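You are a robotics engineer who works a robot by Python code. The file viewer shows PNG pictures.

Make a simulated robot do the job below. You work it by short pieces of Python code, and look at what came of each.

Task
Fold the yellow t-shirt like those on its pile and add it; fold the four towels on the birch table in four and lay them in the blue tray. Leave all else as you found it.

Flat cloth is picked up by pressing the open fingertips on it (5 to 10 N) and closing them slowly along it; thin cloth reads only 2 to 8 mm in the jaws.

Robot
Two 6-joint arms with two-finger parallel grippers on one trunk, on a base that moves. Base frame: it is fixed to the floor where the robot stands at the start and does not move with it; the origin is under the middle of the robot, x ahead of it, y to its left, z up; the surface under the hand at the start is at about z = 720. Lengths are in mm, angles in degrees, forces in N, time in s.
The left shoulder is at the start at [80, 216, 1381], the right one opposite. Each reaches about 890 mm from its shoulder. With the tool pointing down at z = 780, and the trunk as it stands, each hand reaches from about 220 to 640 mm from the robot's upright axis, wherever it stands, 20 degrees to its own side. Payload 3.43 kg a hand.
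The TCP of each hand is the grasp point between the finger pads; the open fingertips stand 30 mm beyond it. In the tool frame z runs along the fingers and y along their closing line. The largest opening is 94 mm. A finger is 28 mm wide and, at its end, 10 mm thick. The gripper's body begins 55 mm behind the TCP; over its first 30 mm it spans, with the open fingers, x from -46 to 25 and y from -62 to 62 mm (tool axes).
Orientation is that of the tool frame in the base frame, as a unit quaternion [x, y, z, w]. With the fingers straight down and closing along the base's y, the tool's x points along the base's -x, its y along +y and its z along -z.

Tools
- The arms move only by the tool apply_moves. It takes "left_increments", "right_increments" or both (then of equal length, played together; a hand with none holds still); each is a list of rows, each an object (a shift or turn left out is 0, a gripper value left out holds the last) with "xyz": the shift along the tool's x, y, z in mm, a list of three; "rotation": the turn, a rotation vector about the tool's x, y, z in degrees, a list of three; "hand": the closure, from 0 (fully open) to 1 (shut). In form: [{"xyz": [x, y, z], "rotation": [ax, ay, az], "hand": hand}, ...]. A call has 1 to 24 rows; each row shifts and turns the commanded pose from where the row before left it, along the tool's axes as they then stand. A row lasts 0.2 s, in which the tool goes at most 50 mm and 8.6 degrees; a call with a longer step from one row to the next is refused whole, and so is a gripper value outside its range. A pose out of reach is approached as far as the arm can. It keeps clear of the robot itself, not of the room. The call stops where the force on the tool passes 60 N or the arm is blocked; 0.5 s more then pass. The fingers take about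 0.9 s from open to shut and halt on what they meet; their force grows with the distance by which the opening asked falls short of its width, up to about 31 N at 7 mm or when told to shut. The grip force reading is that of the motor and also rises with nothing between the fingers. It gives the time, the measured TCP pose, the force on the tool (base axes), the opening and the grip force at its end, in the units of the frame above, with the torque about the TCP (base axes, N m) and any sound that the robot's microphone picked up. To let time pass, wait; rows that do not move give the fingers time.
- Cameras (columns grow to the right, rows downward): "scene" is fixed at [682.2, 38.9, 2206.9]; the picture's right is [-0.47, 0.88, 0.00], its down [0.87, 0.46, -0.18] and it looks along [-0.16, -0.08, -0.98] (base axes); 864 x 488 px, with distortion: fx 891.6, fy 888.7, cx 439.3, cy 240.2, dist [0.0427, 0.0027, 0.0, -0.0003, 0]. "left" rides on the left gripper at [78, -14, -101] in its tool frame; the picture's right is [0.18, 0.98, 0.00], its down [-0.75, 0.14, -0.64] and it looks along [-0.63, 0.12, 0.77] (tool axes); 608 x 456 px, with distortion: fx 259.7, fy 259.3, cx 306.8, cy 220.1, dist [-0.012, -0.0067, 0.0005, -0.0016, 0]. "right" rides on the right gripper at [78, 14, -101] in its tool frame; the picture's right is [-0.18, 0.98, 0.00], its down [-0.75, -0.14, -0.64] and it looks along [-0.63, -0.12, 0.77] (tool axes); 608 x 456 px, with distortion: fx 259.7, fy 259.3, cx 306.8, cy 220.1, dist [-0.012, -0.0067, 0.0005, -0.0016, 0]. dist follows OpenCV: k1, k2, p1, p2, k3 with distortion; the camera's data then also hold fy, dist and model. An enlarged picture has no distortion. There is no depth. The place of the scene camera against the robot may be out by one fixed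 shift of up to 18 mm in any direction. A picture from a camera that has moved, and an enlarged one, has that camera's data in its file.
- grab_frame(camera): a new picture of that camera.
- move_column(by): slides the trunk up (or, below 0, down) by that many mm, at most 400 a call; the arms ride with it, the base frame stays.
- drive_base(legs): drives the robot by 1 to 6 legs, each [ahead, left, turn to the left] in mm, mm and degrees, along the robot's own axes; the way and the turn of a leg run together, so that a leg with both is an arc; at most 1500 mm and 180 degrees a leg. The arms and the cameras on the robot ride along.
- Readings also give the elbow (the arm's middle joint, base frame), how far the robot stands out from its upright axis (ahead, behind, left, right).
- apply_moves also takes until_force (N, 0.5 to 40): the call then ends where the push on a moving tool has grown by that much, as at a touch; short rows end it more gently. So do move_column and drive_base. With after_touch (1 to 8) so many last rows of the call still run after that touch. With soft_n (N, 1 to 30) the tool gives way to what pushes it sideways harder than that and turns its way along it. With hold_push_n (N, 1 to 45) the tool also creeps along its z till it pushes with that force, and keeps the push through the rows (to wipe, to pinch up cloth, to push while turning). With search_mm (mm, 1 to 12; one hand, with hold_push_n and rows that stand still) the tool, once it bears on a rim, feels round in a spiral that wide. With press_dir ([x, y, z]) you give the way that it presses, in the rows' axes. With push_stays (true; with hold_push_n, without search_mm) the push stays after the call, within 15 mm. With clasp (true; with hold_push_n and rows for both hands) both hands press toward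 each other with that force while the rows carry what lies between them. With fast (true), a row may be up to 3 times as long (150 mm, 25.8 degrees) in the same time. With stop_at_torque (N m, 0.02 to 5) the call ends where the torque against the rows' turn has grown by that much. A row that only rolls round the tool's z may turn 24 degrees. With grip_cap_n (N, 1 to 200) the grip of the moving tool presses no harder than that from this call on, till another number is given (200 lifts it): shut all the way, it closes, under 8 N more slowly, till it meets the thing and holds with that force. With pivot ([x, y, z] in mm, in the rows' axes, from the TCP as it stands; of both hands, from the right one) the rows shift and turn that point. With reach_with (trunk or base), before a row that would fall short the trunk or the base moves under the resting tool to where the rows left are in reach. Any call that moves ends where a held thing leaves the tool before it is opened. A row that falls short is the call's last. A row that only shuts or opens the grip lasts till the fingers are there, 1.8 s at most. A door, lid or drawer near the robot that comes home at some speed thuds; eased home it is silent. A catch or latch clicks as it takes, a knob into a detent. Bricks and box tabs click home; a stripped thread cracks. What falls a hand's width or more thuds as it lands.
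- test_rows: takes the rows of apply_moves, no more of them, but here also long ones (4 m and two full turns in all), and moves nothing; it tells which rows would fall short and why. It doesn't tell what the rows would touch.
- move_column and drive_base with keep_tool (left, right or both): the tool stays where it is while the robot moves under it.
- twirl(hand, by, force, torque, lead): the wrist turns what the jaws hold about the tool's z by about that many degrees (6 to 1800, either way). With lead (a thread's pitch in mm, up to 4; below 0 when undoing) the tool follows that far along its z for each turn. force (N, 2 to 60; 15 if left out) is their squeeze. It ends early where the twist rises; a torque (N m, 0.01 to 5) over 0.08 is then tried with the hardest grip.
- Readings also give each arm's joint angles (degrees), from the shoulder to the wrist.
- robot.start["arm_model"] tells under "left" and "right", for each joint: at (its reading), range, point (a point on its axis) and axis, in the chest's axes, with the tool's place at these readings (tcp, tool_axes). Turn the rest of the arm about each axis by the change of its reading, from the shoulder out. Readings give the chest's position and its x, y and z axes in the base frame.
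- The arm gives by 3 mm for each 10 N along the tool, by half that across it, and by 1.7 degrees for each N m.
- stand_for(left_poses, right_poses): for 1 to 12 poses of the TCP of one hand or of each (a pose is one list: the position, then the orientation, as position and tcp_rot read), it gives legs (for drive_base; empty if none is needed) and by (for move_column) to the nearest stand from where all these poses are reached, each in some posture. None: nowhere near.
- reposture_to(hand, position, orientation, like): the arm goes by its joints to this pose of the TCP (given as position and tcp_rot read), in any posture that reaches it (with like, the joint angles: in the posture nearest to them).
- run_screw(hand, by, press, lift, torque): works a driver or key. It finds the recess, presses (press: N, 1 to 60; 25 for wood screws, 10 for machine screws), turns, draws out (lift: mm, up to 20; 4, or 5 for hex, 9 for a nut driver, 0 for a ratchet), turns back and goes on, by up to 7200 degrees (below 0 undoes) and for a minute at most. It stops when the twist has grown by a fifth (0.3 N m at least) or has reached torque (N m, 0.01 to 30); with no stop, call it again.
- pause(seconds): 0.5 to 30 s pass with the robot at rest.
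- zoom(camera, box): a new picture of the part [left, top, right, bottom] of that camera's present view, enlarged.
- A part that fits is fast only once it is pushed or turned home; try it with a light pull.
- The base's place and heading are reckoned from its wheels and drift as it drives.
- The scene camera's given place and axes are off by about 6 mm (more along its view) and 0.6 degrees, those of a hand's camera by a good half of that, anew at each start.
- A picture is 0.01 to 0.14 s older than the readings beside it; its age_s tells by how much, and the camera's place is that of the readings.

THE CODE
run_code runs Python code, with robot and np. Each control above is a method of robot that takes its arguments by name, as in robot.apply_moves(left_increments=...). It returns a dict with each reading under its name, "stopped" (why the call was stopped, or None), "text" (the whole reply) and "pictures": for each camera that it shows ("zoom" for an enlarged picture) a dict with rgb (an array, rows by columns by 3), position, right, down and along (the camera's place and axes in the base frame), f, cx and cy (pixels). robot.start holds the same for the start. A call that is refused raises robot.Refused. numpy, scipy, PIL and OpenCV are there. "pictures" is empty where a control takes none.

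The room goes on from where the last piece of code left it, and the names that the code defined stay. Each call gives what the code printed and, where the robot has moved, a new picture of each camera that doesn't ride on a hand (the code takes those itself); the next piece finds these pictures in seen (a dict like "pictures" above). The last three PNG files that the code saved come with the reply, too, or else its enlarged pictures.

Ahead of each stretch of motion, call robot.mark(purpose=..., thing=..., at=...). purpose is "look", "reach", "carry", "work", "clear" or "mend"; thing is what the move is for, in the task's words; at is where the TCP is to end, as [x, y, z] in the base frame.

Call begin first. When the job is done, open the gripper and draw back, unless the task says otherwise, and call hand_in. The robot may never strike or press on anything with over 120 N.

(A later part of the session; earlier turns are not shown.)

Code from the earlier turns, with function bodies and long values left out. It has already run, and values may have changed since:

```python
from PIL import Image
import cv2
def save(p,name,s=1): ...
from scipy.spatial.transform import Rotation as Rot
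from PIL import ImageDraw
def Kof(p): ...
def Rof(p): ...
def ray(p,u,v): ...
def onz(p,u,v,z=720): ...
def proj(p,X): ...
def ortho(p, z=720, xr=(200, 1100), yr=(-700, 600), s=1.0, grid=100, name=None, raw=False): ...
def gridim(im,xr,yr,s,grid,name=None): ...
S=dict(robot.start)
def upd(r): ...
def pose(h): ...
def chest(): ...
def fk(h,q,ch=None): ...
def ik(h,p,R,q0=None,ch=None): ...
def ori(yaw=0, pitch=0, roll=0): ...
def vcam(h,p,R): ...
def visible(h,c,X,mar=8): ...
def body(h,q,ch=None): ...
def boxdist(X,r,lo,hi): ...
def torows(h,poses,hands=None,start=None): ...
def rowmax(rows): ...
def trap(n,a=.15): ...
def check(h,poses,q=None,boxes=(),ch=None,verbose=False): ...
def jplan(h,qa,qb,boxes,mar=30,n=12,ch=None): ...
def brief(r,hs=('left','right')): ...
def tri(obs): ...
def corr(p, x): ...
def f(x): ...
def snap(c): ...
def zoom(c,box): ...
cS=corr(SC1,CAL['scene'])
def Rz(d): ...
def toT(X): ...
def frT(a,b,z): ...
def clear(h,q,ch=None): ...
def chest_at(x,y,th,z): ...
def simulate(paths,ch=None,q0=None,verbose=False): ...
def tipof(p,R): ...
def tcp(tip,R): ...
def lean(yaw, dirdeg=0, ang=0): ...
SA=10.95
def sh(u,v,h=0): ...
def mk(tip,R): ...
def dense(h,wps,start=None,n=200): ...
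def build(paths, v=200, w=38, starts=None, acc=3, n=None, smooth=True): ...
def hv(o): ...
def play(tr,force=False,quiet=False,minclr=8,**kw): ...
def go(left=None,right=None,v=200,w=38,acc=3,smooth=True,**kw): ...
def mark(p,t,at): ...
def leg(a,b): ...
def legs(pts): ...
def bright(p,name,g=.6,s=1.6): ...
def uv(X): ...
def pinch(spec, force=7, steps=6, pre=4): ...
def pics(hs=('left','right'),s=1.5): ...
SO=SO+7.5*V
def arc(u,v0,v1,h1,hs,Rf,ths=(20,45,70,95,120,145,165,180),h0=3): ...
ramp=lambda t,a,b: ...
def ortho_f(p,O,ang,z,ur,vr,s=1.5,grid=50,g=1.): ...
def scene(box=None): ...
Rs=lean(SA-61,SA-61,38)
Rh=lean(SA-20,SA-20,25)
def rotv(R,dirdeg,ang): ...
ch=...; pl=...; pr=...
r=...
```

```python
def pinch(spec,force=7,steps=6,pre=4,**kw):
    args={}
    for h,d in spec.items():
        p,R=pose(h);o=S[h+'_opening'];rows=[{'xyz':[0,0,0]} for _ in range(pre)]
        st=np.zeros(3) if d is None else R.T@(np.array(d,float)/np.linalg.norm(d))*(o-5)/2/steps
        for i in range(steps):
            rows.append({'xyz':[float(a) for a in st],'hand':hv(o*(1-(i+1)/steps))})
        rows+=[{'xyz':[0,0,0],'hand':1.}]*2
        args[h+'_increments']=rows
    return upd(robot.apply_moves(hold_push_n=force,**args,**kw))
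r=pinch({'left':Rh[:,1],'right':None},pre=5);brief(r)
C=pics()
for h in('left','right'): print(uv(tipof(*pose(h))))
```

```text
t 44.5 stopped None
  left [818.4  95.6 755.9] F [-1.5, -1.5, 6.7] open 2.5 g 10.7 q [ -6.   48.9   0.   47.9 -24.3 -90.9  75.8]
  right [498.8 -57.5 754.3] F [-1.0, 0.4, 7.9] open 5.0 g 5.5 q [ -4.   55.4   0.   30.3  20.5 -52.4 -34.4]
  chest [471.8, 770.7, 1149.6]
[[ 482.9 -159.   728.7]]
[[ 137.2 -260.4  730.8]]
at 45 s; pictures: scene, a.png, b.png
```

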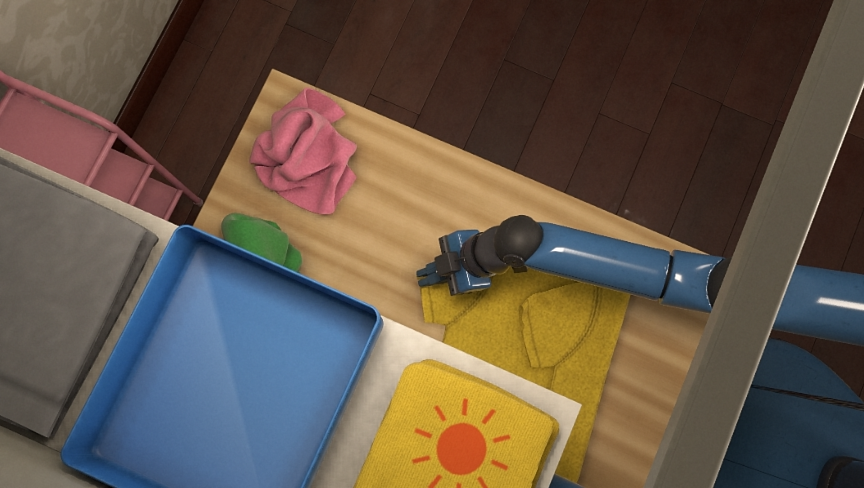

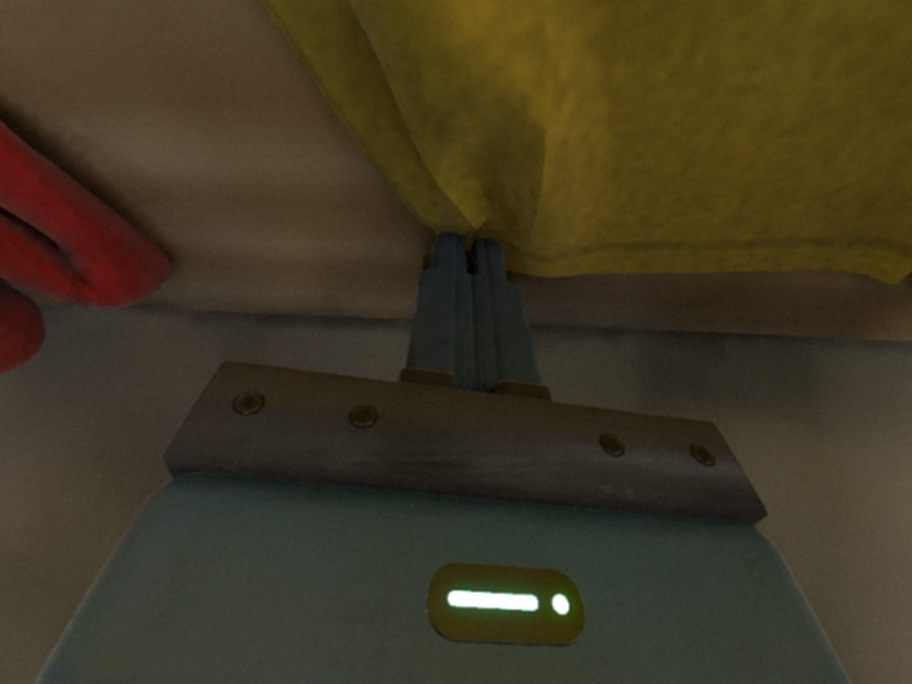

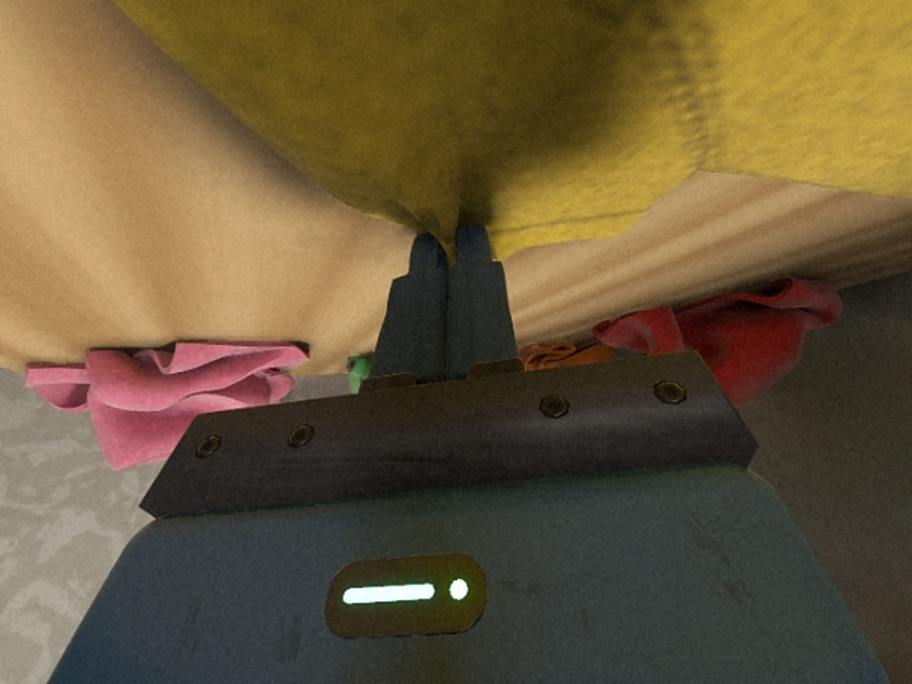

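```python
zs=scene([400,215,720,488])
ims=[ortho_f(p,SO,SA,723,(-40,540),(-320,160),1.3,g=.7) for p in(zs,C['left'],C['right'])]
Image.fromarray(np.hstack(ims)).save('b.png')
```

```text
at 45 s; pictures: b.png
```

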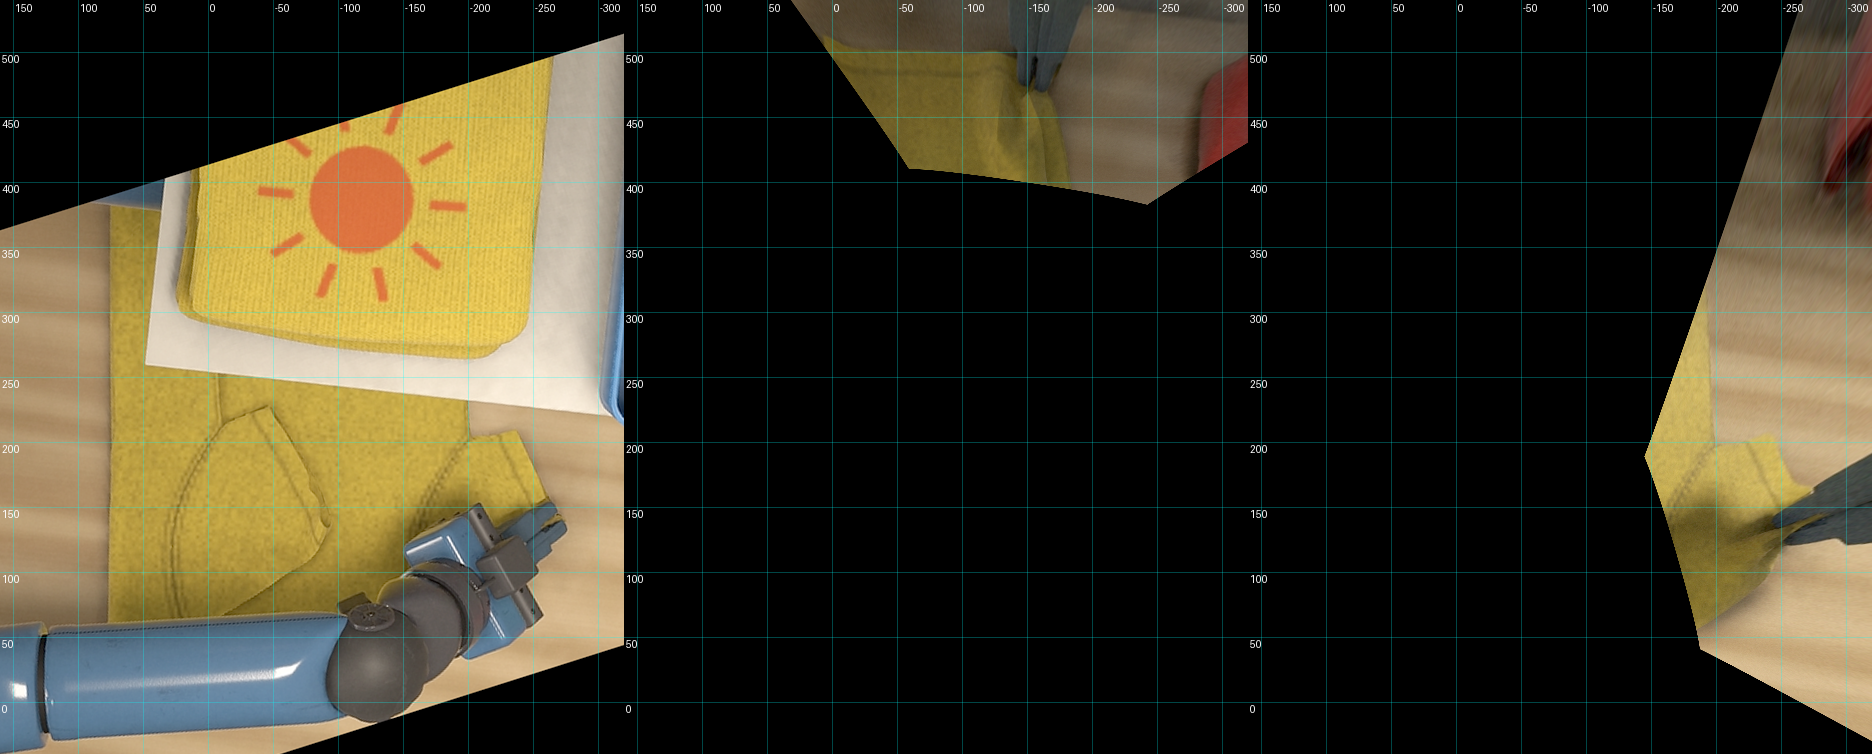

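```python
pl=arc(483,-159,-58,18,.85,lambda t:rotv(lean(SA-20*(1-t/180),SA-20*(1-t/180),25-15*t/180),SA-90,35*ramp(t,30,175)),h0=9)
pr=arc(137,-260,18,24,.72,lambda t:Rs,h0=11)
mark('work','yellow t-shirt',pr[-1][0])
r=go(left=pl,right=pr,v=130,w=25);brief(r)
C=pics()
zs=scene([400,215,720,488])
ims=[ortho_f(p,SO,SA,725,(-40,540),(-220,160),1.5,g=.7) for p in(zs,C['left'],C['right'])]
Image.fromarray(np.hstack(ims)).save('c.png')
```

```text
{'left': (0.0, 6.4, (39, 'table', 16)), 'right': (0.0, 10.5, (45, 'table', 16))} arms 138 rows 17
t 48.5 stopped None
  left [804.1 208.9 759.1] F [-1.3, -1.5, 3.7] open 2.2 g 8.9 q [ -2.5  13.1   0.  105.7 -12.5 -85.2  95. ]
  right [445.4 216.6 764. ] F [-0.1, -0.2, 2.2] open 4.8 g 4.4 q [ -5.8   4.3   0.  117.2  15.  -86.2 -21. ]
  chest [472.3, 769.5, 1149.7]
at 48 s; pictures: scene, a.png, b.png, c.png
```

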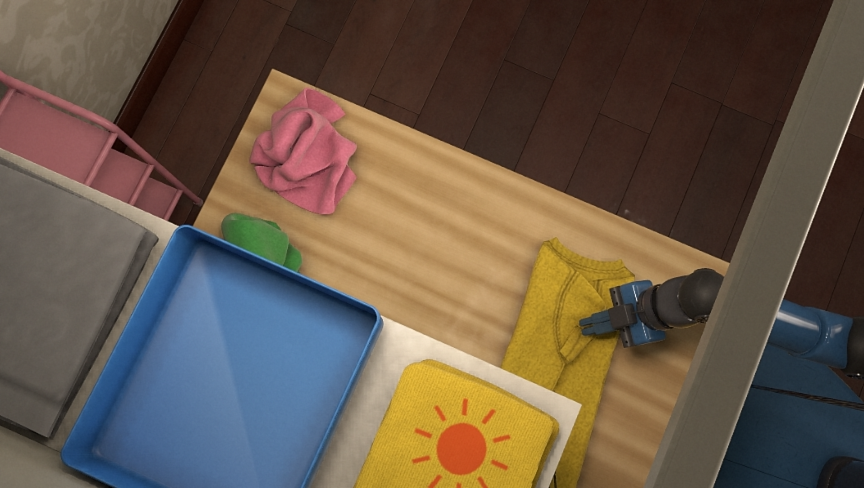

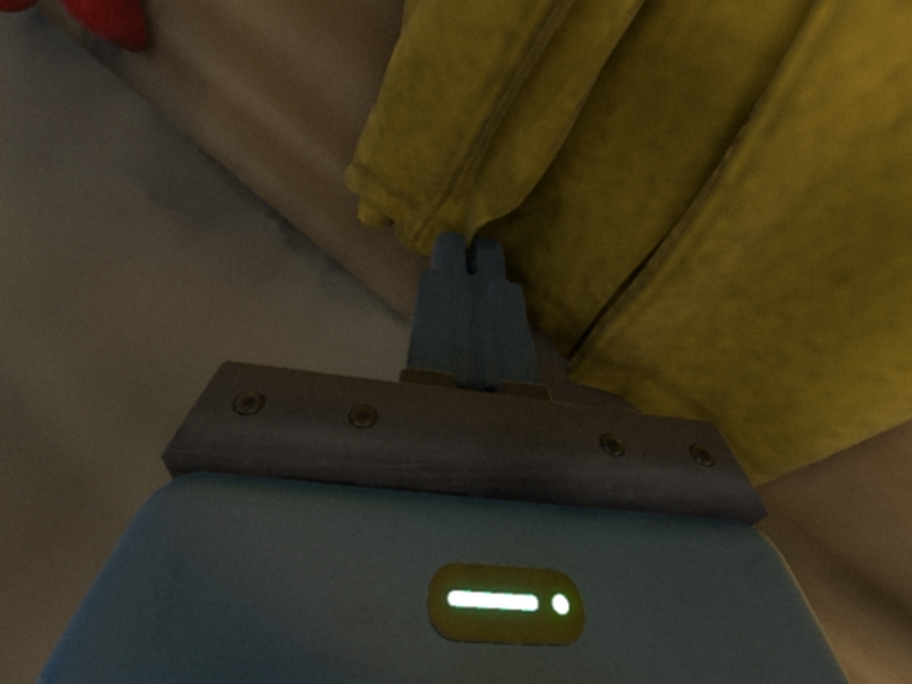

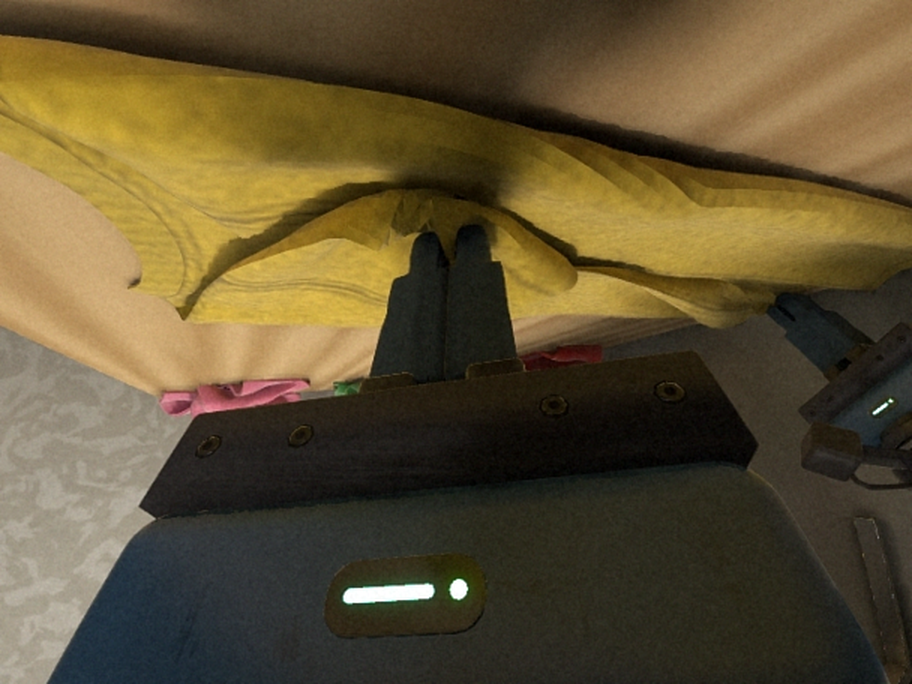

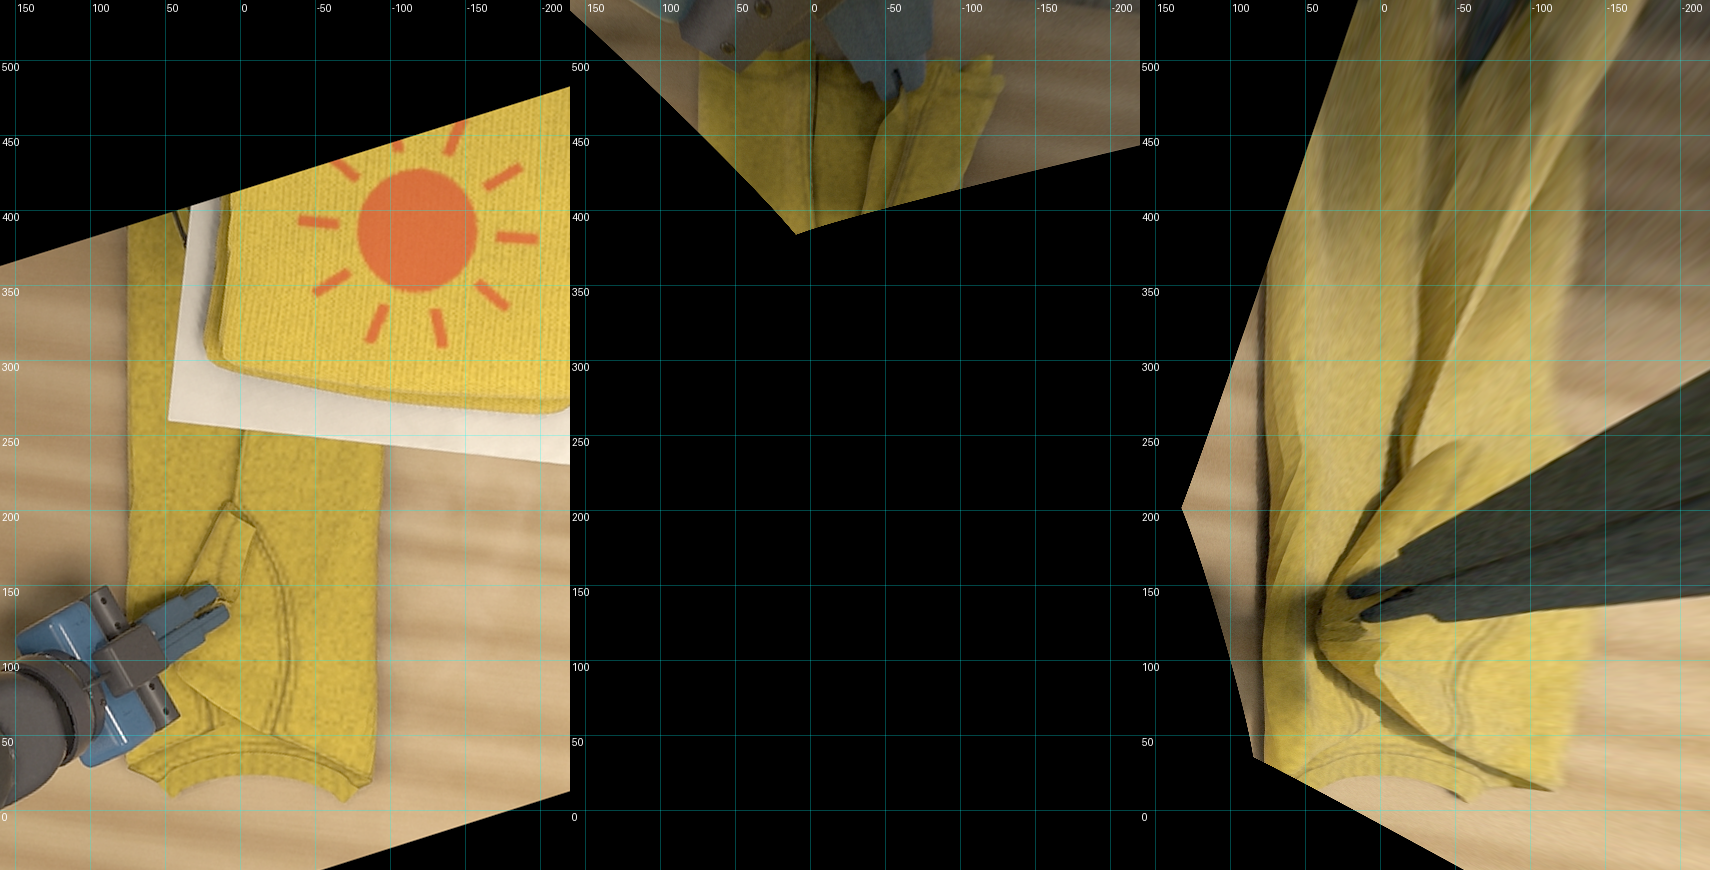

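```python
RL=lambda t:rotv(lean(SA-20*(1-t/180),SA-20*(1-t/180),25-15*t/180),SA-90,35*ramp(t,30,175))
mark('mend','yellow t-shirt',tcp(sh(137,-18,24),Rs))
pl=[mk(sh(483,-66,42),RL(165)),mk(sh(483,-100,58),RL(140)),mk(sh(483,-120,58),RL(130))]
pr=[mk(sh(137,-10,88),Rs),mk(sh(137,-80,135),Rs),mk(sh(137,-125,135),Rs)]
t1=build({'left':pl,'right':pr},v=140,w=25)
pl=[mk(sh(483,-98,54),RL(145)),mk(sh(483,-68,40),RL(165)),mk(sh(483,-52,18),RL(180))]
pr=[mk(sh(137,-78,108),Rs),mk(sh(137,-35,66),Rs),mk(sh(137,-18,24),Rs)]
t2=build({'left':pl,'right':pr},v=110,w=25,starts={h:t1[h][-1][:2] for h in t1})
r=play({h:t1[h]+t2[h] for h in t1});brief(r)
C=pics()
zs=scene([400,215,720,488])
ims=[ortho_f(p,SO,SA,725,(-40,540),(-220,160),1.5,g=.7) for p in(zs,C['left'],C['right'])]
Image.fromarray(np.hstack(ims)).save('c.png')
```

```text
{'left': (0.0, 3.9, (39, 'table', 19)), 'right': (0.0, 5.4, (43, 'table', 19))} arms 144 rows 20
t 52.9 stopped None
  left [802.6 214.8 762.5] F [-1.0, 0.9, 2.8] open 2.2 g 9.2 q [ -2.5  12.    0.  107.7 -12.3 -85.2  94.3]
  right [453.3 180.2 767.6] F [-0.7, -0.1, 2.4] open 4.8 g 4.0 q [ -5.5  10.    0.  110.6  15.2 -85.5 -21.5]
  chest [472.2, 769.4, 1149.6]
at 53 s; pictures: scene, a.png, b.png, c.png
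```

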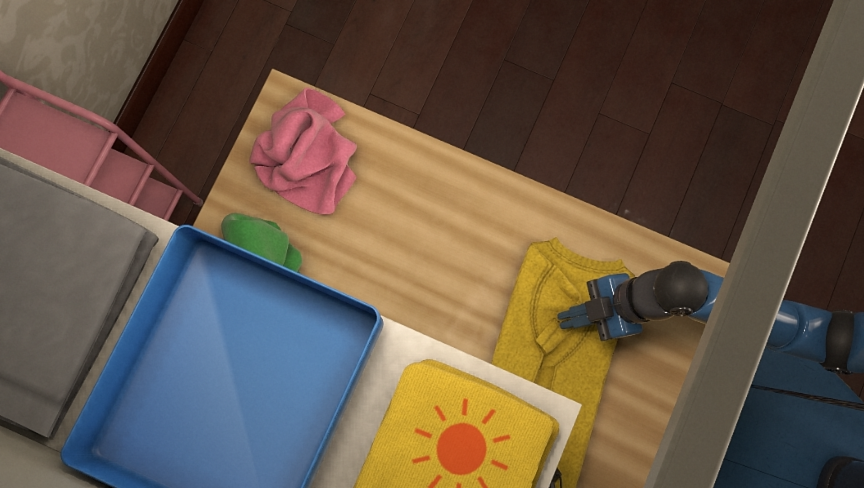

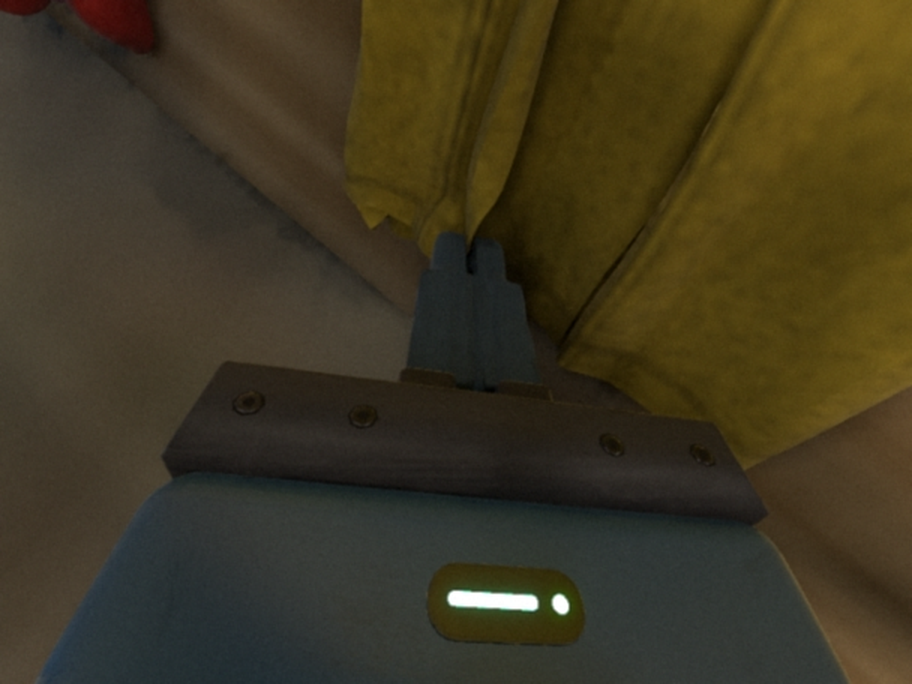

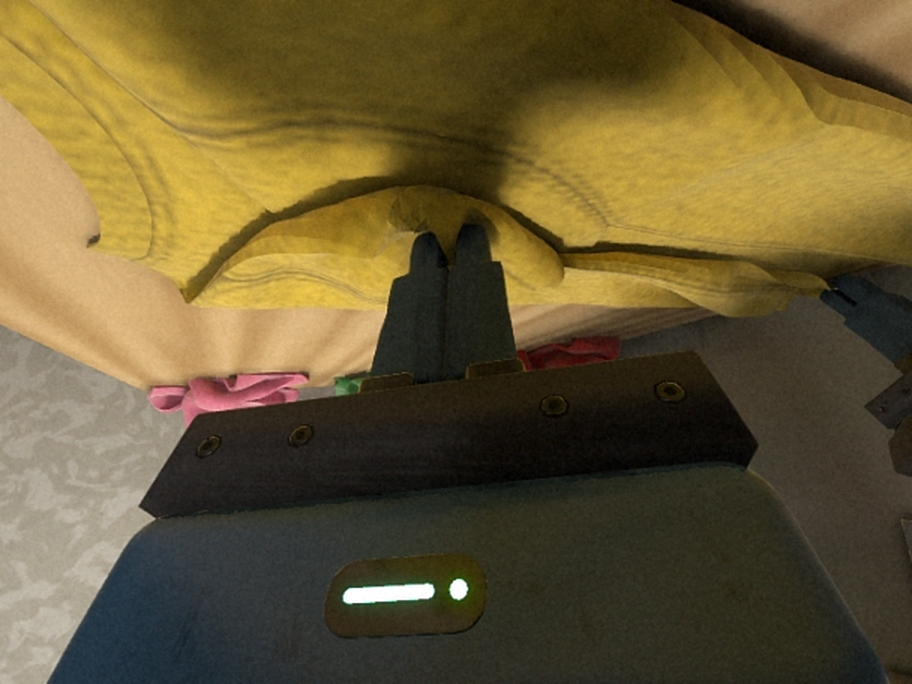

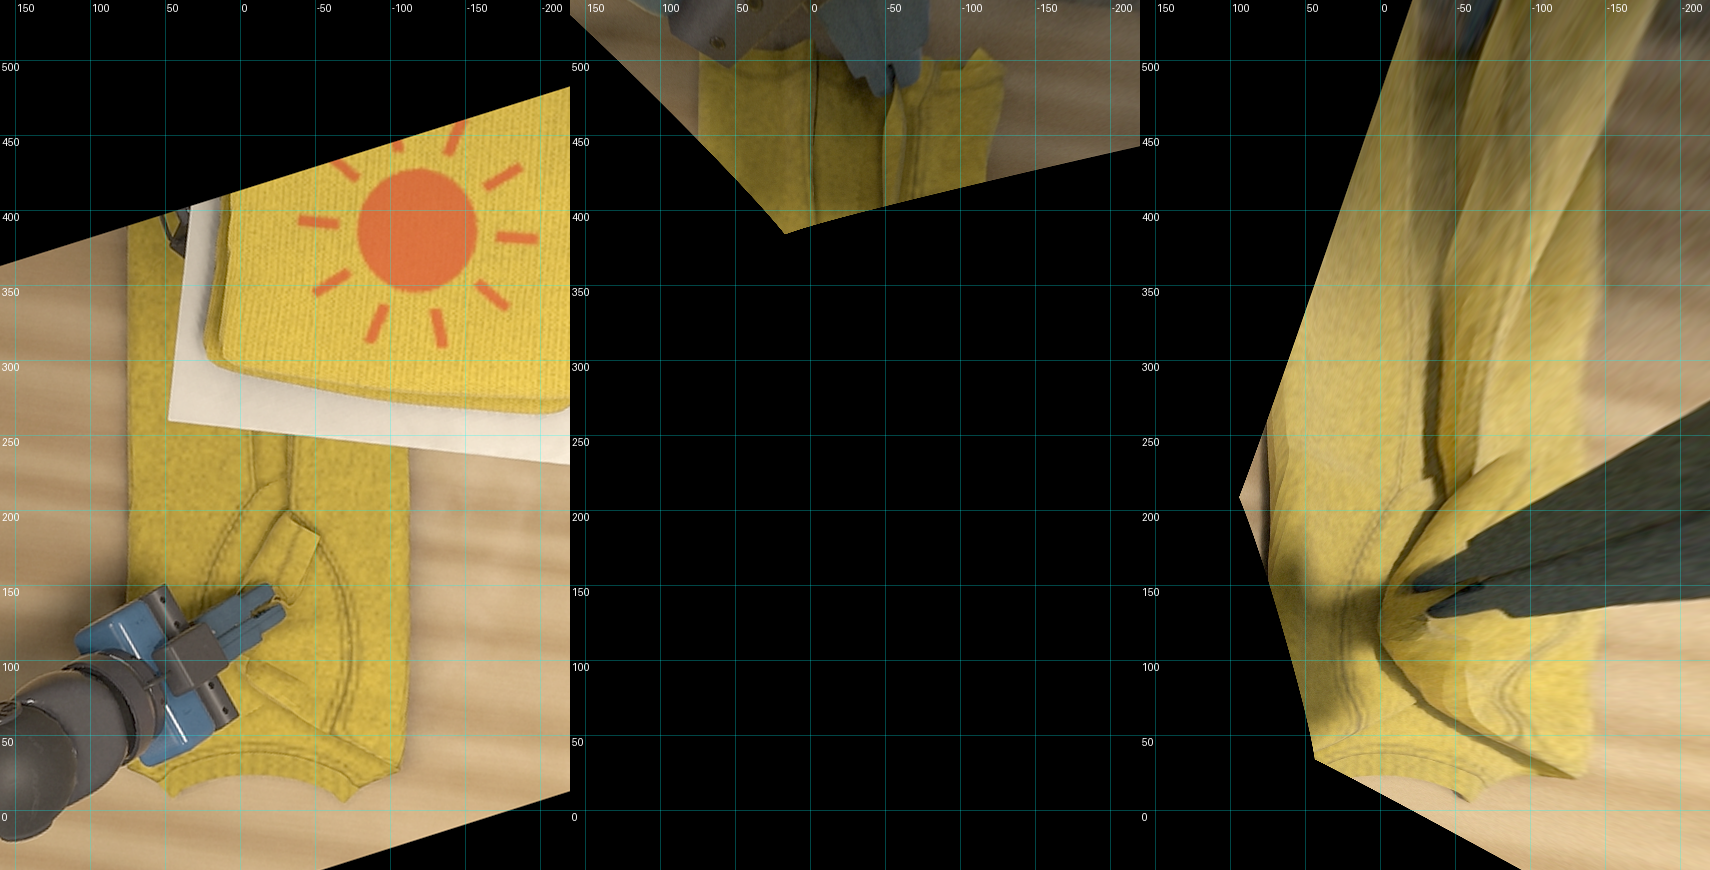

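```python
def hold(hs,op,n=3,starts=None):
    return {h:[(starts[h] if starts else pose(h))+(op[h] if isinstance(op,dict) else op,)]*n for h in hs}
def cat(*trs): return {h:sum([t[h] for t in trs],[]) for h in trs[0]}
def ends(t): return {h:t[h][-1][:2] for h in t}
mark('clear','yellow t-shirt',sh(137,70,110))
t1=build({'left':[mk(sh(483,-42,17),RL(180))],'right':[mk(sh(137,-17,23),Rs)]},v=60,acc=1)
t2=hold(t1,{'left':22,'right':30},3,ends(t1))
t3=build({'left':[mk(sh(483,-12,22),RL(180)),mk(sh(470,25,55),RL(170)),mk(sh(430,70,85),RL(160))],'right':[mk(sh(137,20,25),Rs),mk(sh(137,55,55),Rs),mk(sh(137,75,90),Rs)]},v=100,starts=ends(t2))
r=play(cat(t1,t2,t3));brief(r)
C=pics()
zs=scene([400,215,720,488])
ims=[ortho_f(p,SO,SA,725,(-40,540),(-220,160),1.5,g=.7) for p in(zs,C['left'],C['right'])]
Image.fromarray(np.hstack(ims)).save('c.png')
```

```text
{'left': (0.0, 4.1, (38, 'table', 1)), 'right': (0.0, 4.0, (42, 'table', 0))} arms 107 rows 15
t 56.9 stopped None
  left [726.  321.8 830.2] F [1.4, -0.6, 1.8] open 22.4 g 0.1 q [ -15.4    4.7    0.   132.8  -21.5 -108.4   96.4]
  right [434.4 271.  834.6] F [-0.8, 0.4, 0.1] open 29.7 g 0.1 q [  -6.5    3.2    0.   133.9   14.7 -101.7  -16.4]
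  chest [472.2, 769.3, 1149.6]
at 57 s; pictures: scene, a.png, b.png, c.png
```

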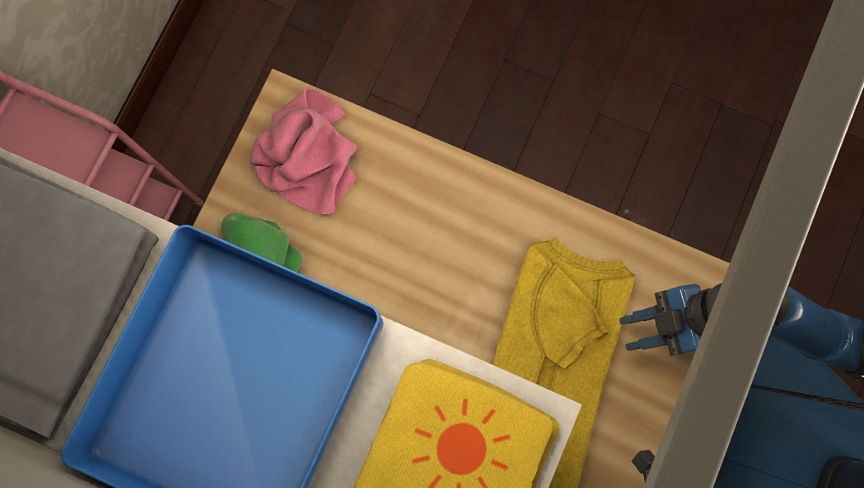

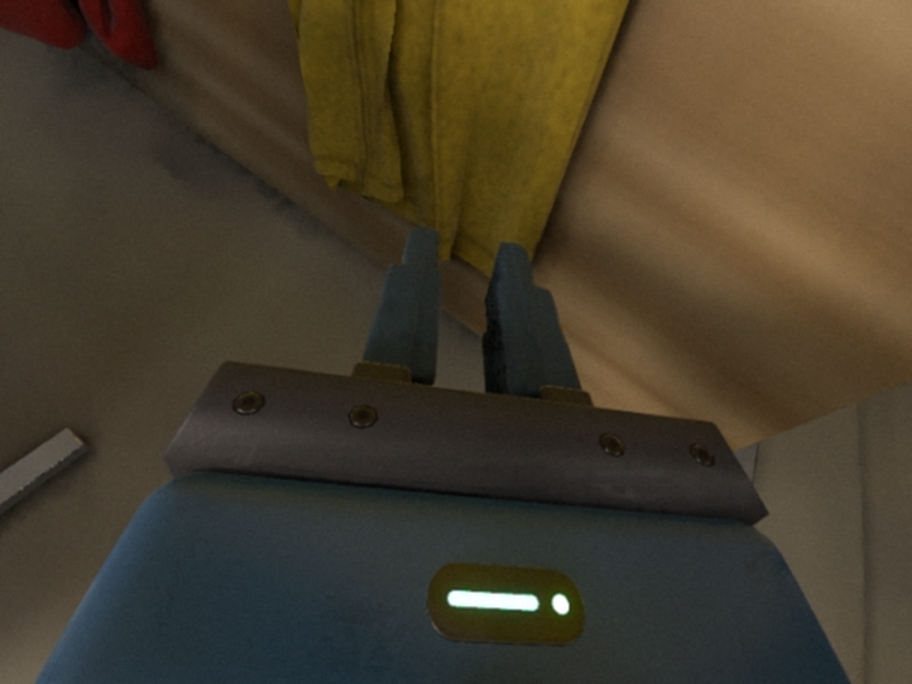

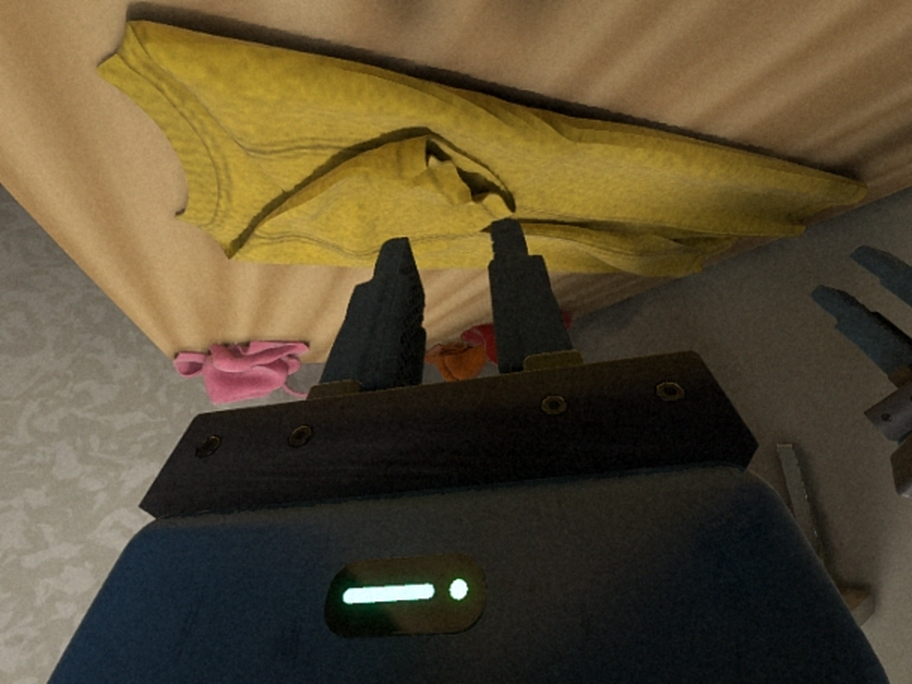

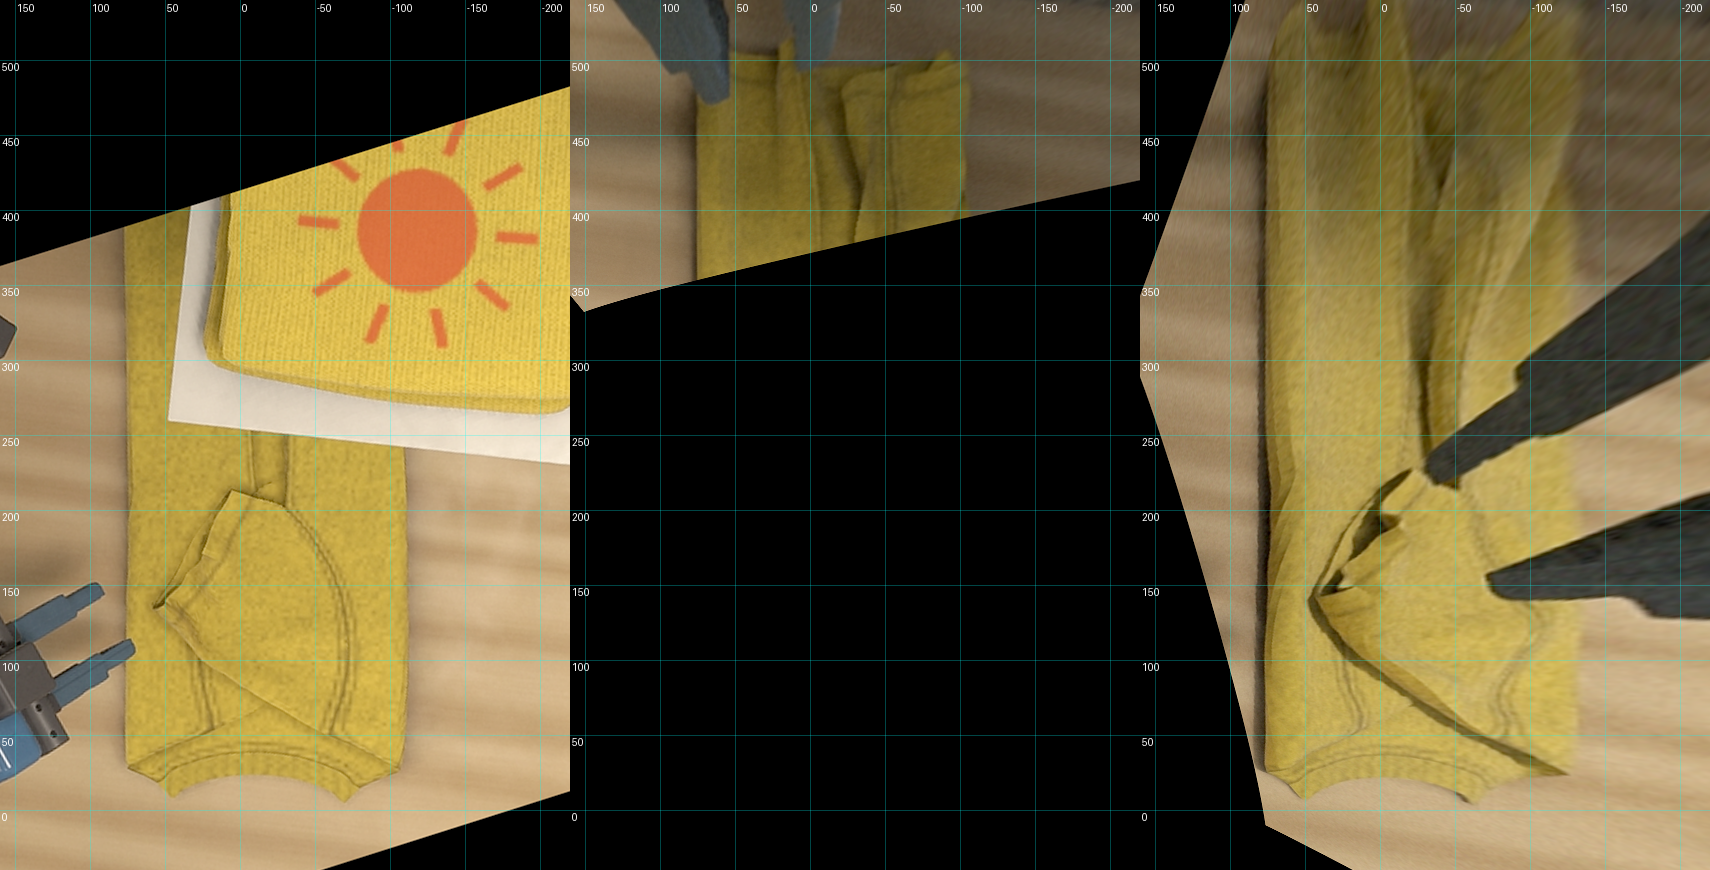

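```python
X,e=tri([(C['left'],76/1.5,440/1.5),(C['right'],786/1.5,445/1.5)]);print('bracket foot',X,toT(X),e)
Zb=zoom('right',[470,270,608,440]);bright(Zb,'a.png',.5)
mark('reach','yellow t-shirt',sh(470,-17,60))
r=upd(robot.move_column(by=30))
lg=legs([(400,840,-74),(80,830,-52),(-110,480,-10),(-45,150,7),(10,82,9)]);print(lg)
r=upd(robot.drive_base(legs=lg));brief(r);print(r['robot x, y, heading'])
C={h:snap(h) for h in('left','right')}
DR=np.zeros(3);zs=scene([400,215,720,488])
ims=[ortho_f(p,SO,SA,725,(-120,560),(-220,160),1.4,g=.7) for p in(zs,C['left'],C['right'])]
Image.fromarray(np.hstack(ims)).save('c.png')
save(C['right'],'b.png',1.5)
```

```text
bracket foot [896.6 186.5 939.6] [[ 635.  -316.2  939.6]] [1.7, 1.7]
[[-86.0270575001298, -55.24292480151994, 6.700000000000003], [-137.20822898878976, -291.4491022449946, 22.0], [17.797342644725713, -406.9153738258523, 42.0], [73.88684542104312, -329.3923311904888, 17.0], [45.00325767674205, -74.99655671217165, 2.0]]
t 66.7 stopped None
  left [467.9 343.  859.8] F [-0.6, -0.1, 3.2] open 22.4 g 0.0 q [ -15.7    4.7    0.   132.5  -21.9 -108.5   96.2]
  right [519.4  51.7 864.4] F [-0.3, -0.4, 0.7] open 29.7 g 0.1 q [  -6.5    3.1    0.   133.9   14.8 -101.6  -16.5]
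  chest [21.1, 88.4, 1180.0]
[18.2, 84.7, 9.5]
at 67 s; pictures: scene, a.png, c.png, b.png
```

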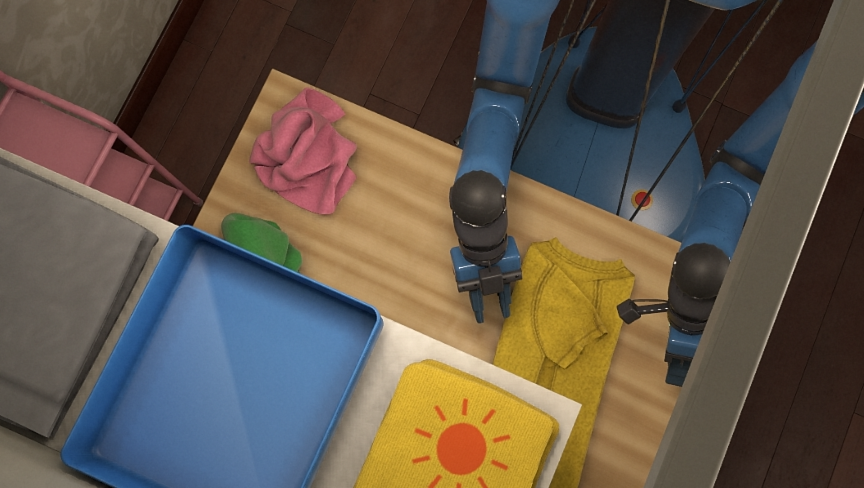

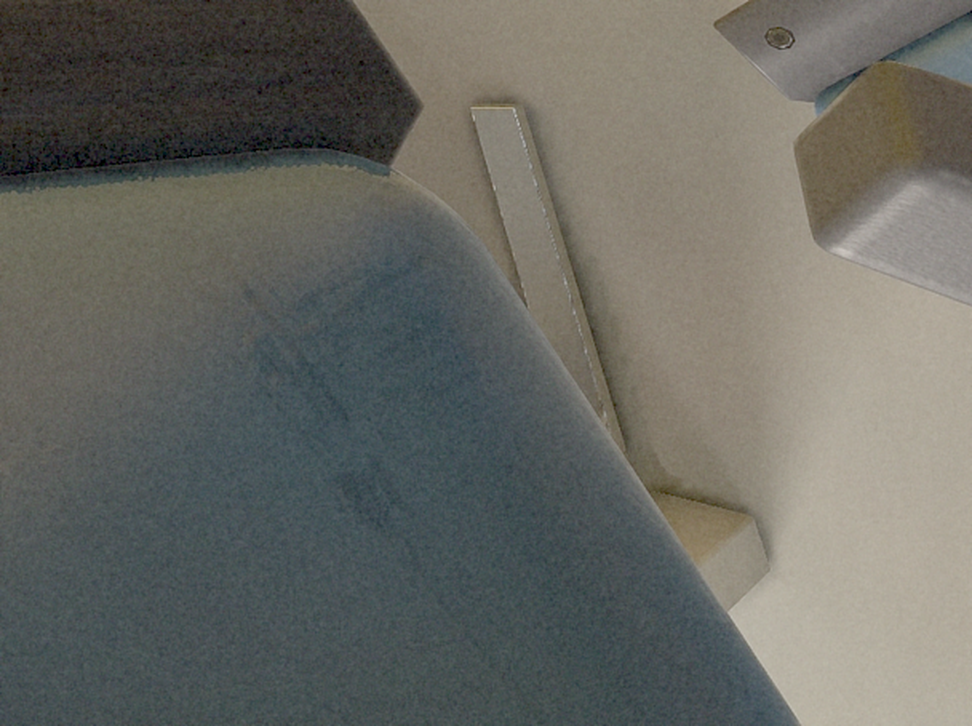

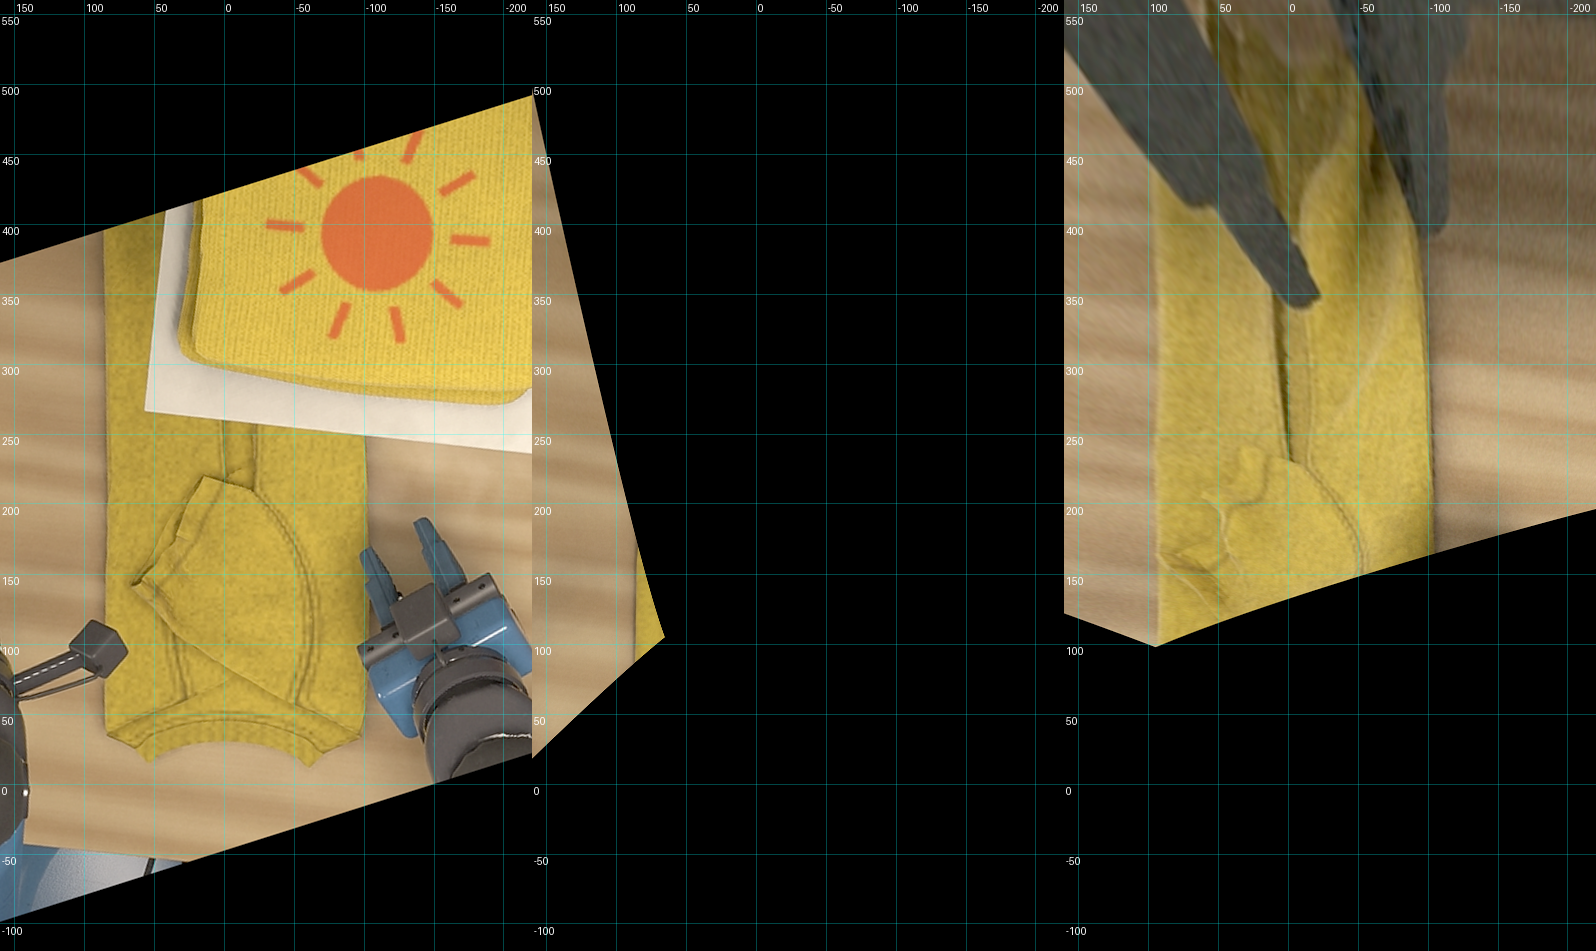

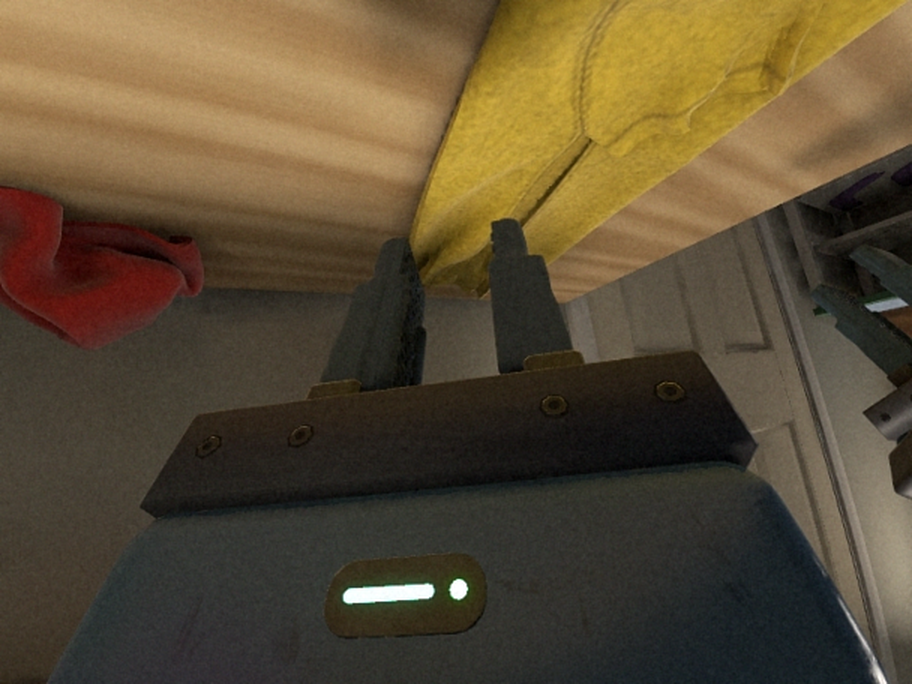

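```python
def estop_px(p):
    im=p['rgb'].astype(int);bx,by,bt=S['robot x, y, heading']
    X=np.array([bx,by,0])+Rz(bt)@EST;u,v=proj(p,X)[0]
    u0,v0=int(u)-16,int(v)-16;w=im[v0:v0+33,u0:u0+33]
    m=(w[...,0]>w[...,2]+25)
    m=cv2.morphologyEx(m.astype(np.uint8),cv2.MORPH_CLOSE,np.ones((5,5)))
    yy,xx=np.nonzero(m);return u0+xx.mean(),v0+yy.mean(),len(xx),X
EST=np.array([85.9,147.6,262.]);keep=S['robot x, y, heading'];S['robot x, y, heading']=[0.4,1.6,0.1]
u,v,n,X=estop_px(cS);EST=Rz(-.1)@(onz(cS,u,v,262)-[0.4,1.6,0]);S['robot x, y, heading']=keep;print(EST,n)
def drift():
    p=snap('scene');u,v,n,X=estop_px(p);return X-onz(p,u,v,262),n
print(drift())
for h in('left','right'):
    p,R=pose(h);o=S[h+'_opening'];print(h,proj(zs,[p+R@[0,s*(o/2+5),30] for s in(-1,1)]))
I=Image.fromarray(zs['rgb']).resize((zs['rgb'].shape[1]*2,zs['rgb'].shape[0]*2));D=ImageDraw.Draw(I)
for h in('left','right'):
    p,R=pose(h);o=S[h+'_opening']
    for a in proj(zs,[p+R@[x,s*(o/2+5),30] for s in(-1,1) for x in(-12,12)])*2: D.ellipse([a[0]-3,a[1]-3,a[0]+3,a[1]+3],outline='red')
I.save('a.png')
```

```text
[ 87.9 143.6 262. ] 362
(array([ 4.9, -6. ,  0. ]), 385)
left [[631.5 302.9]
 [635.9 272.6]]
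right [[285.3 183.4]
 [330.4 174.2]]
at 67 s; pictures: a.png
```

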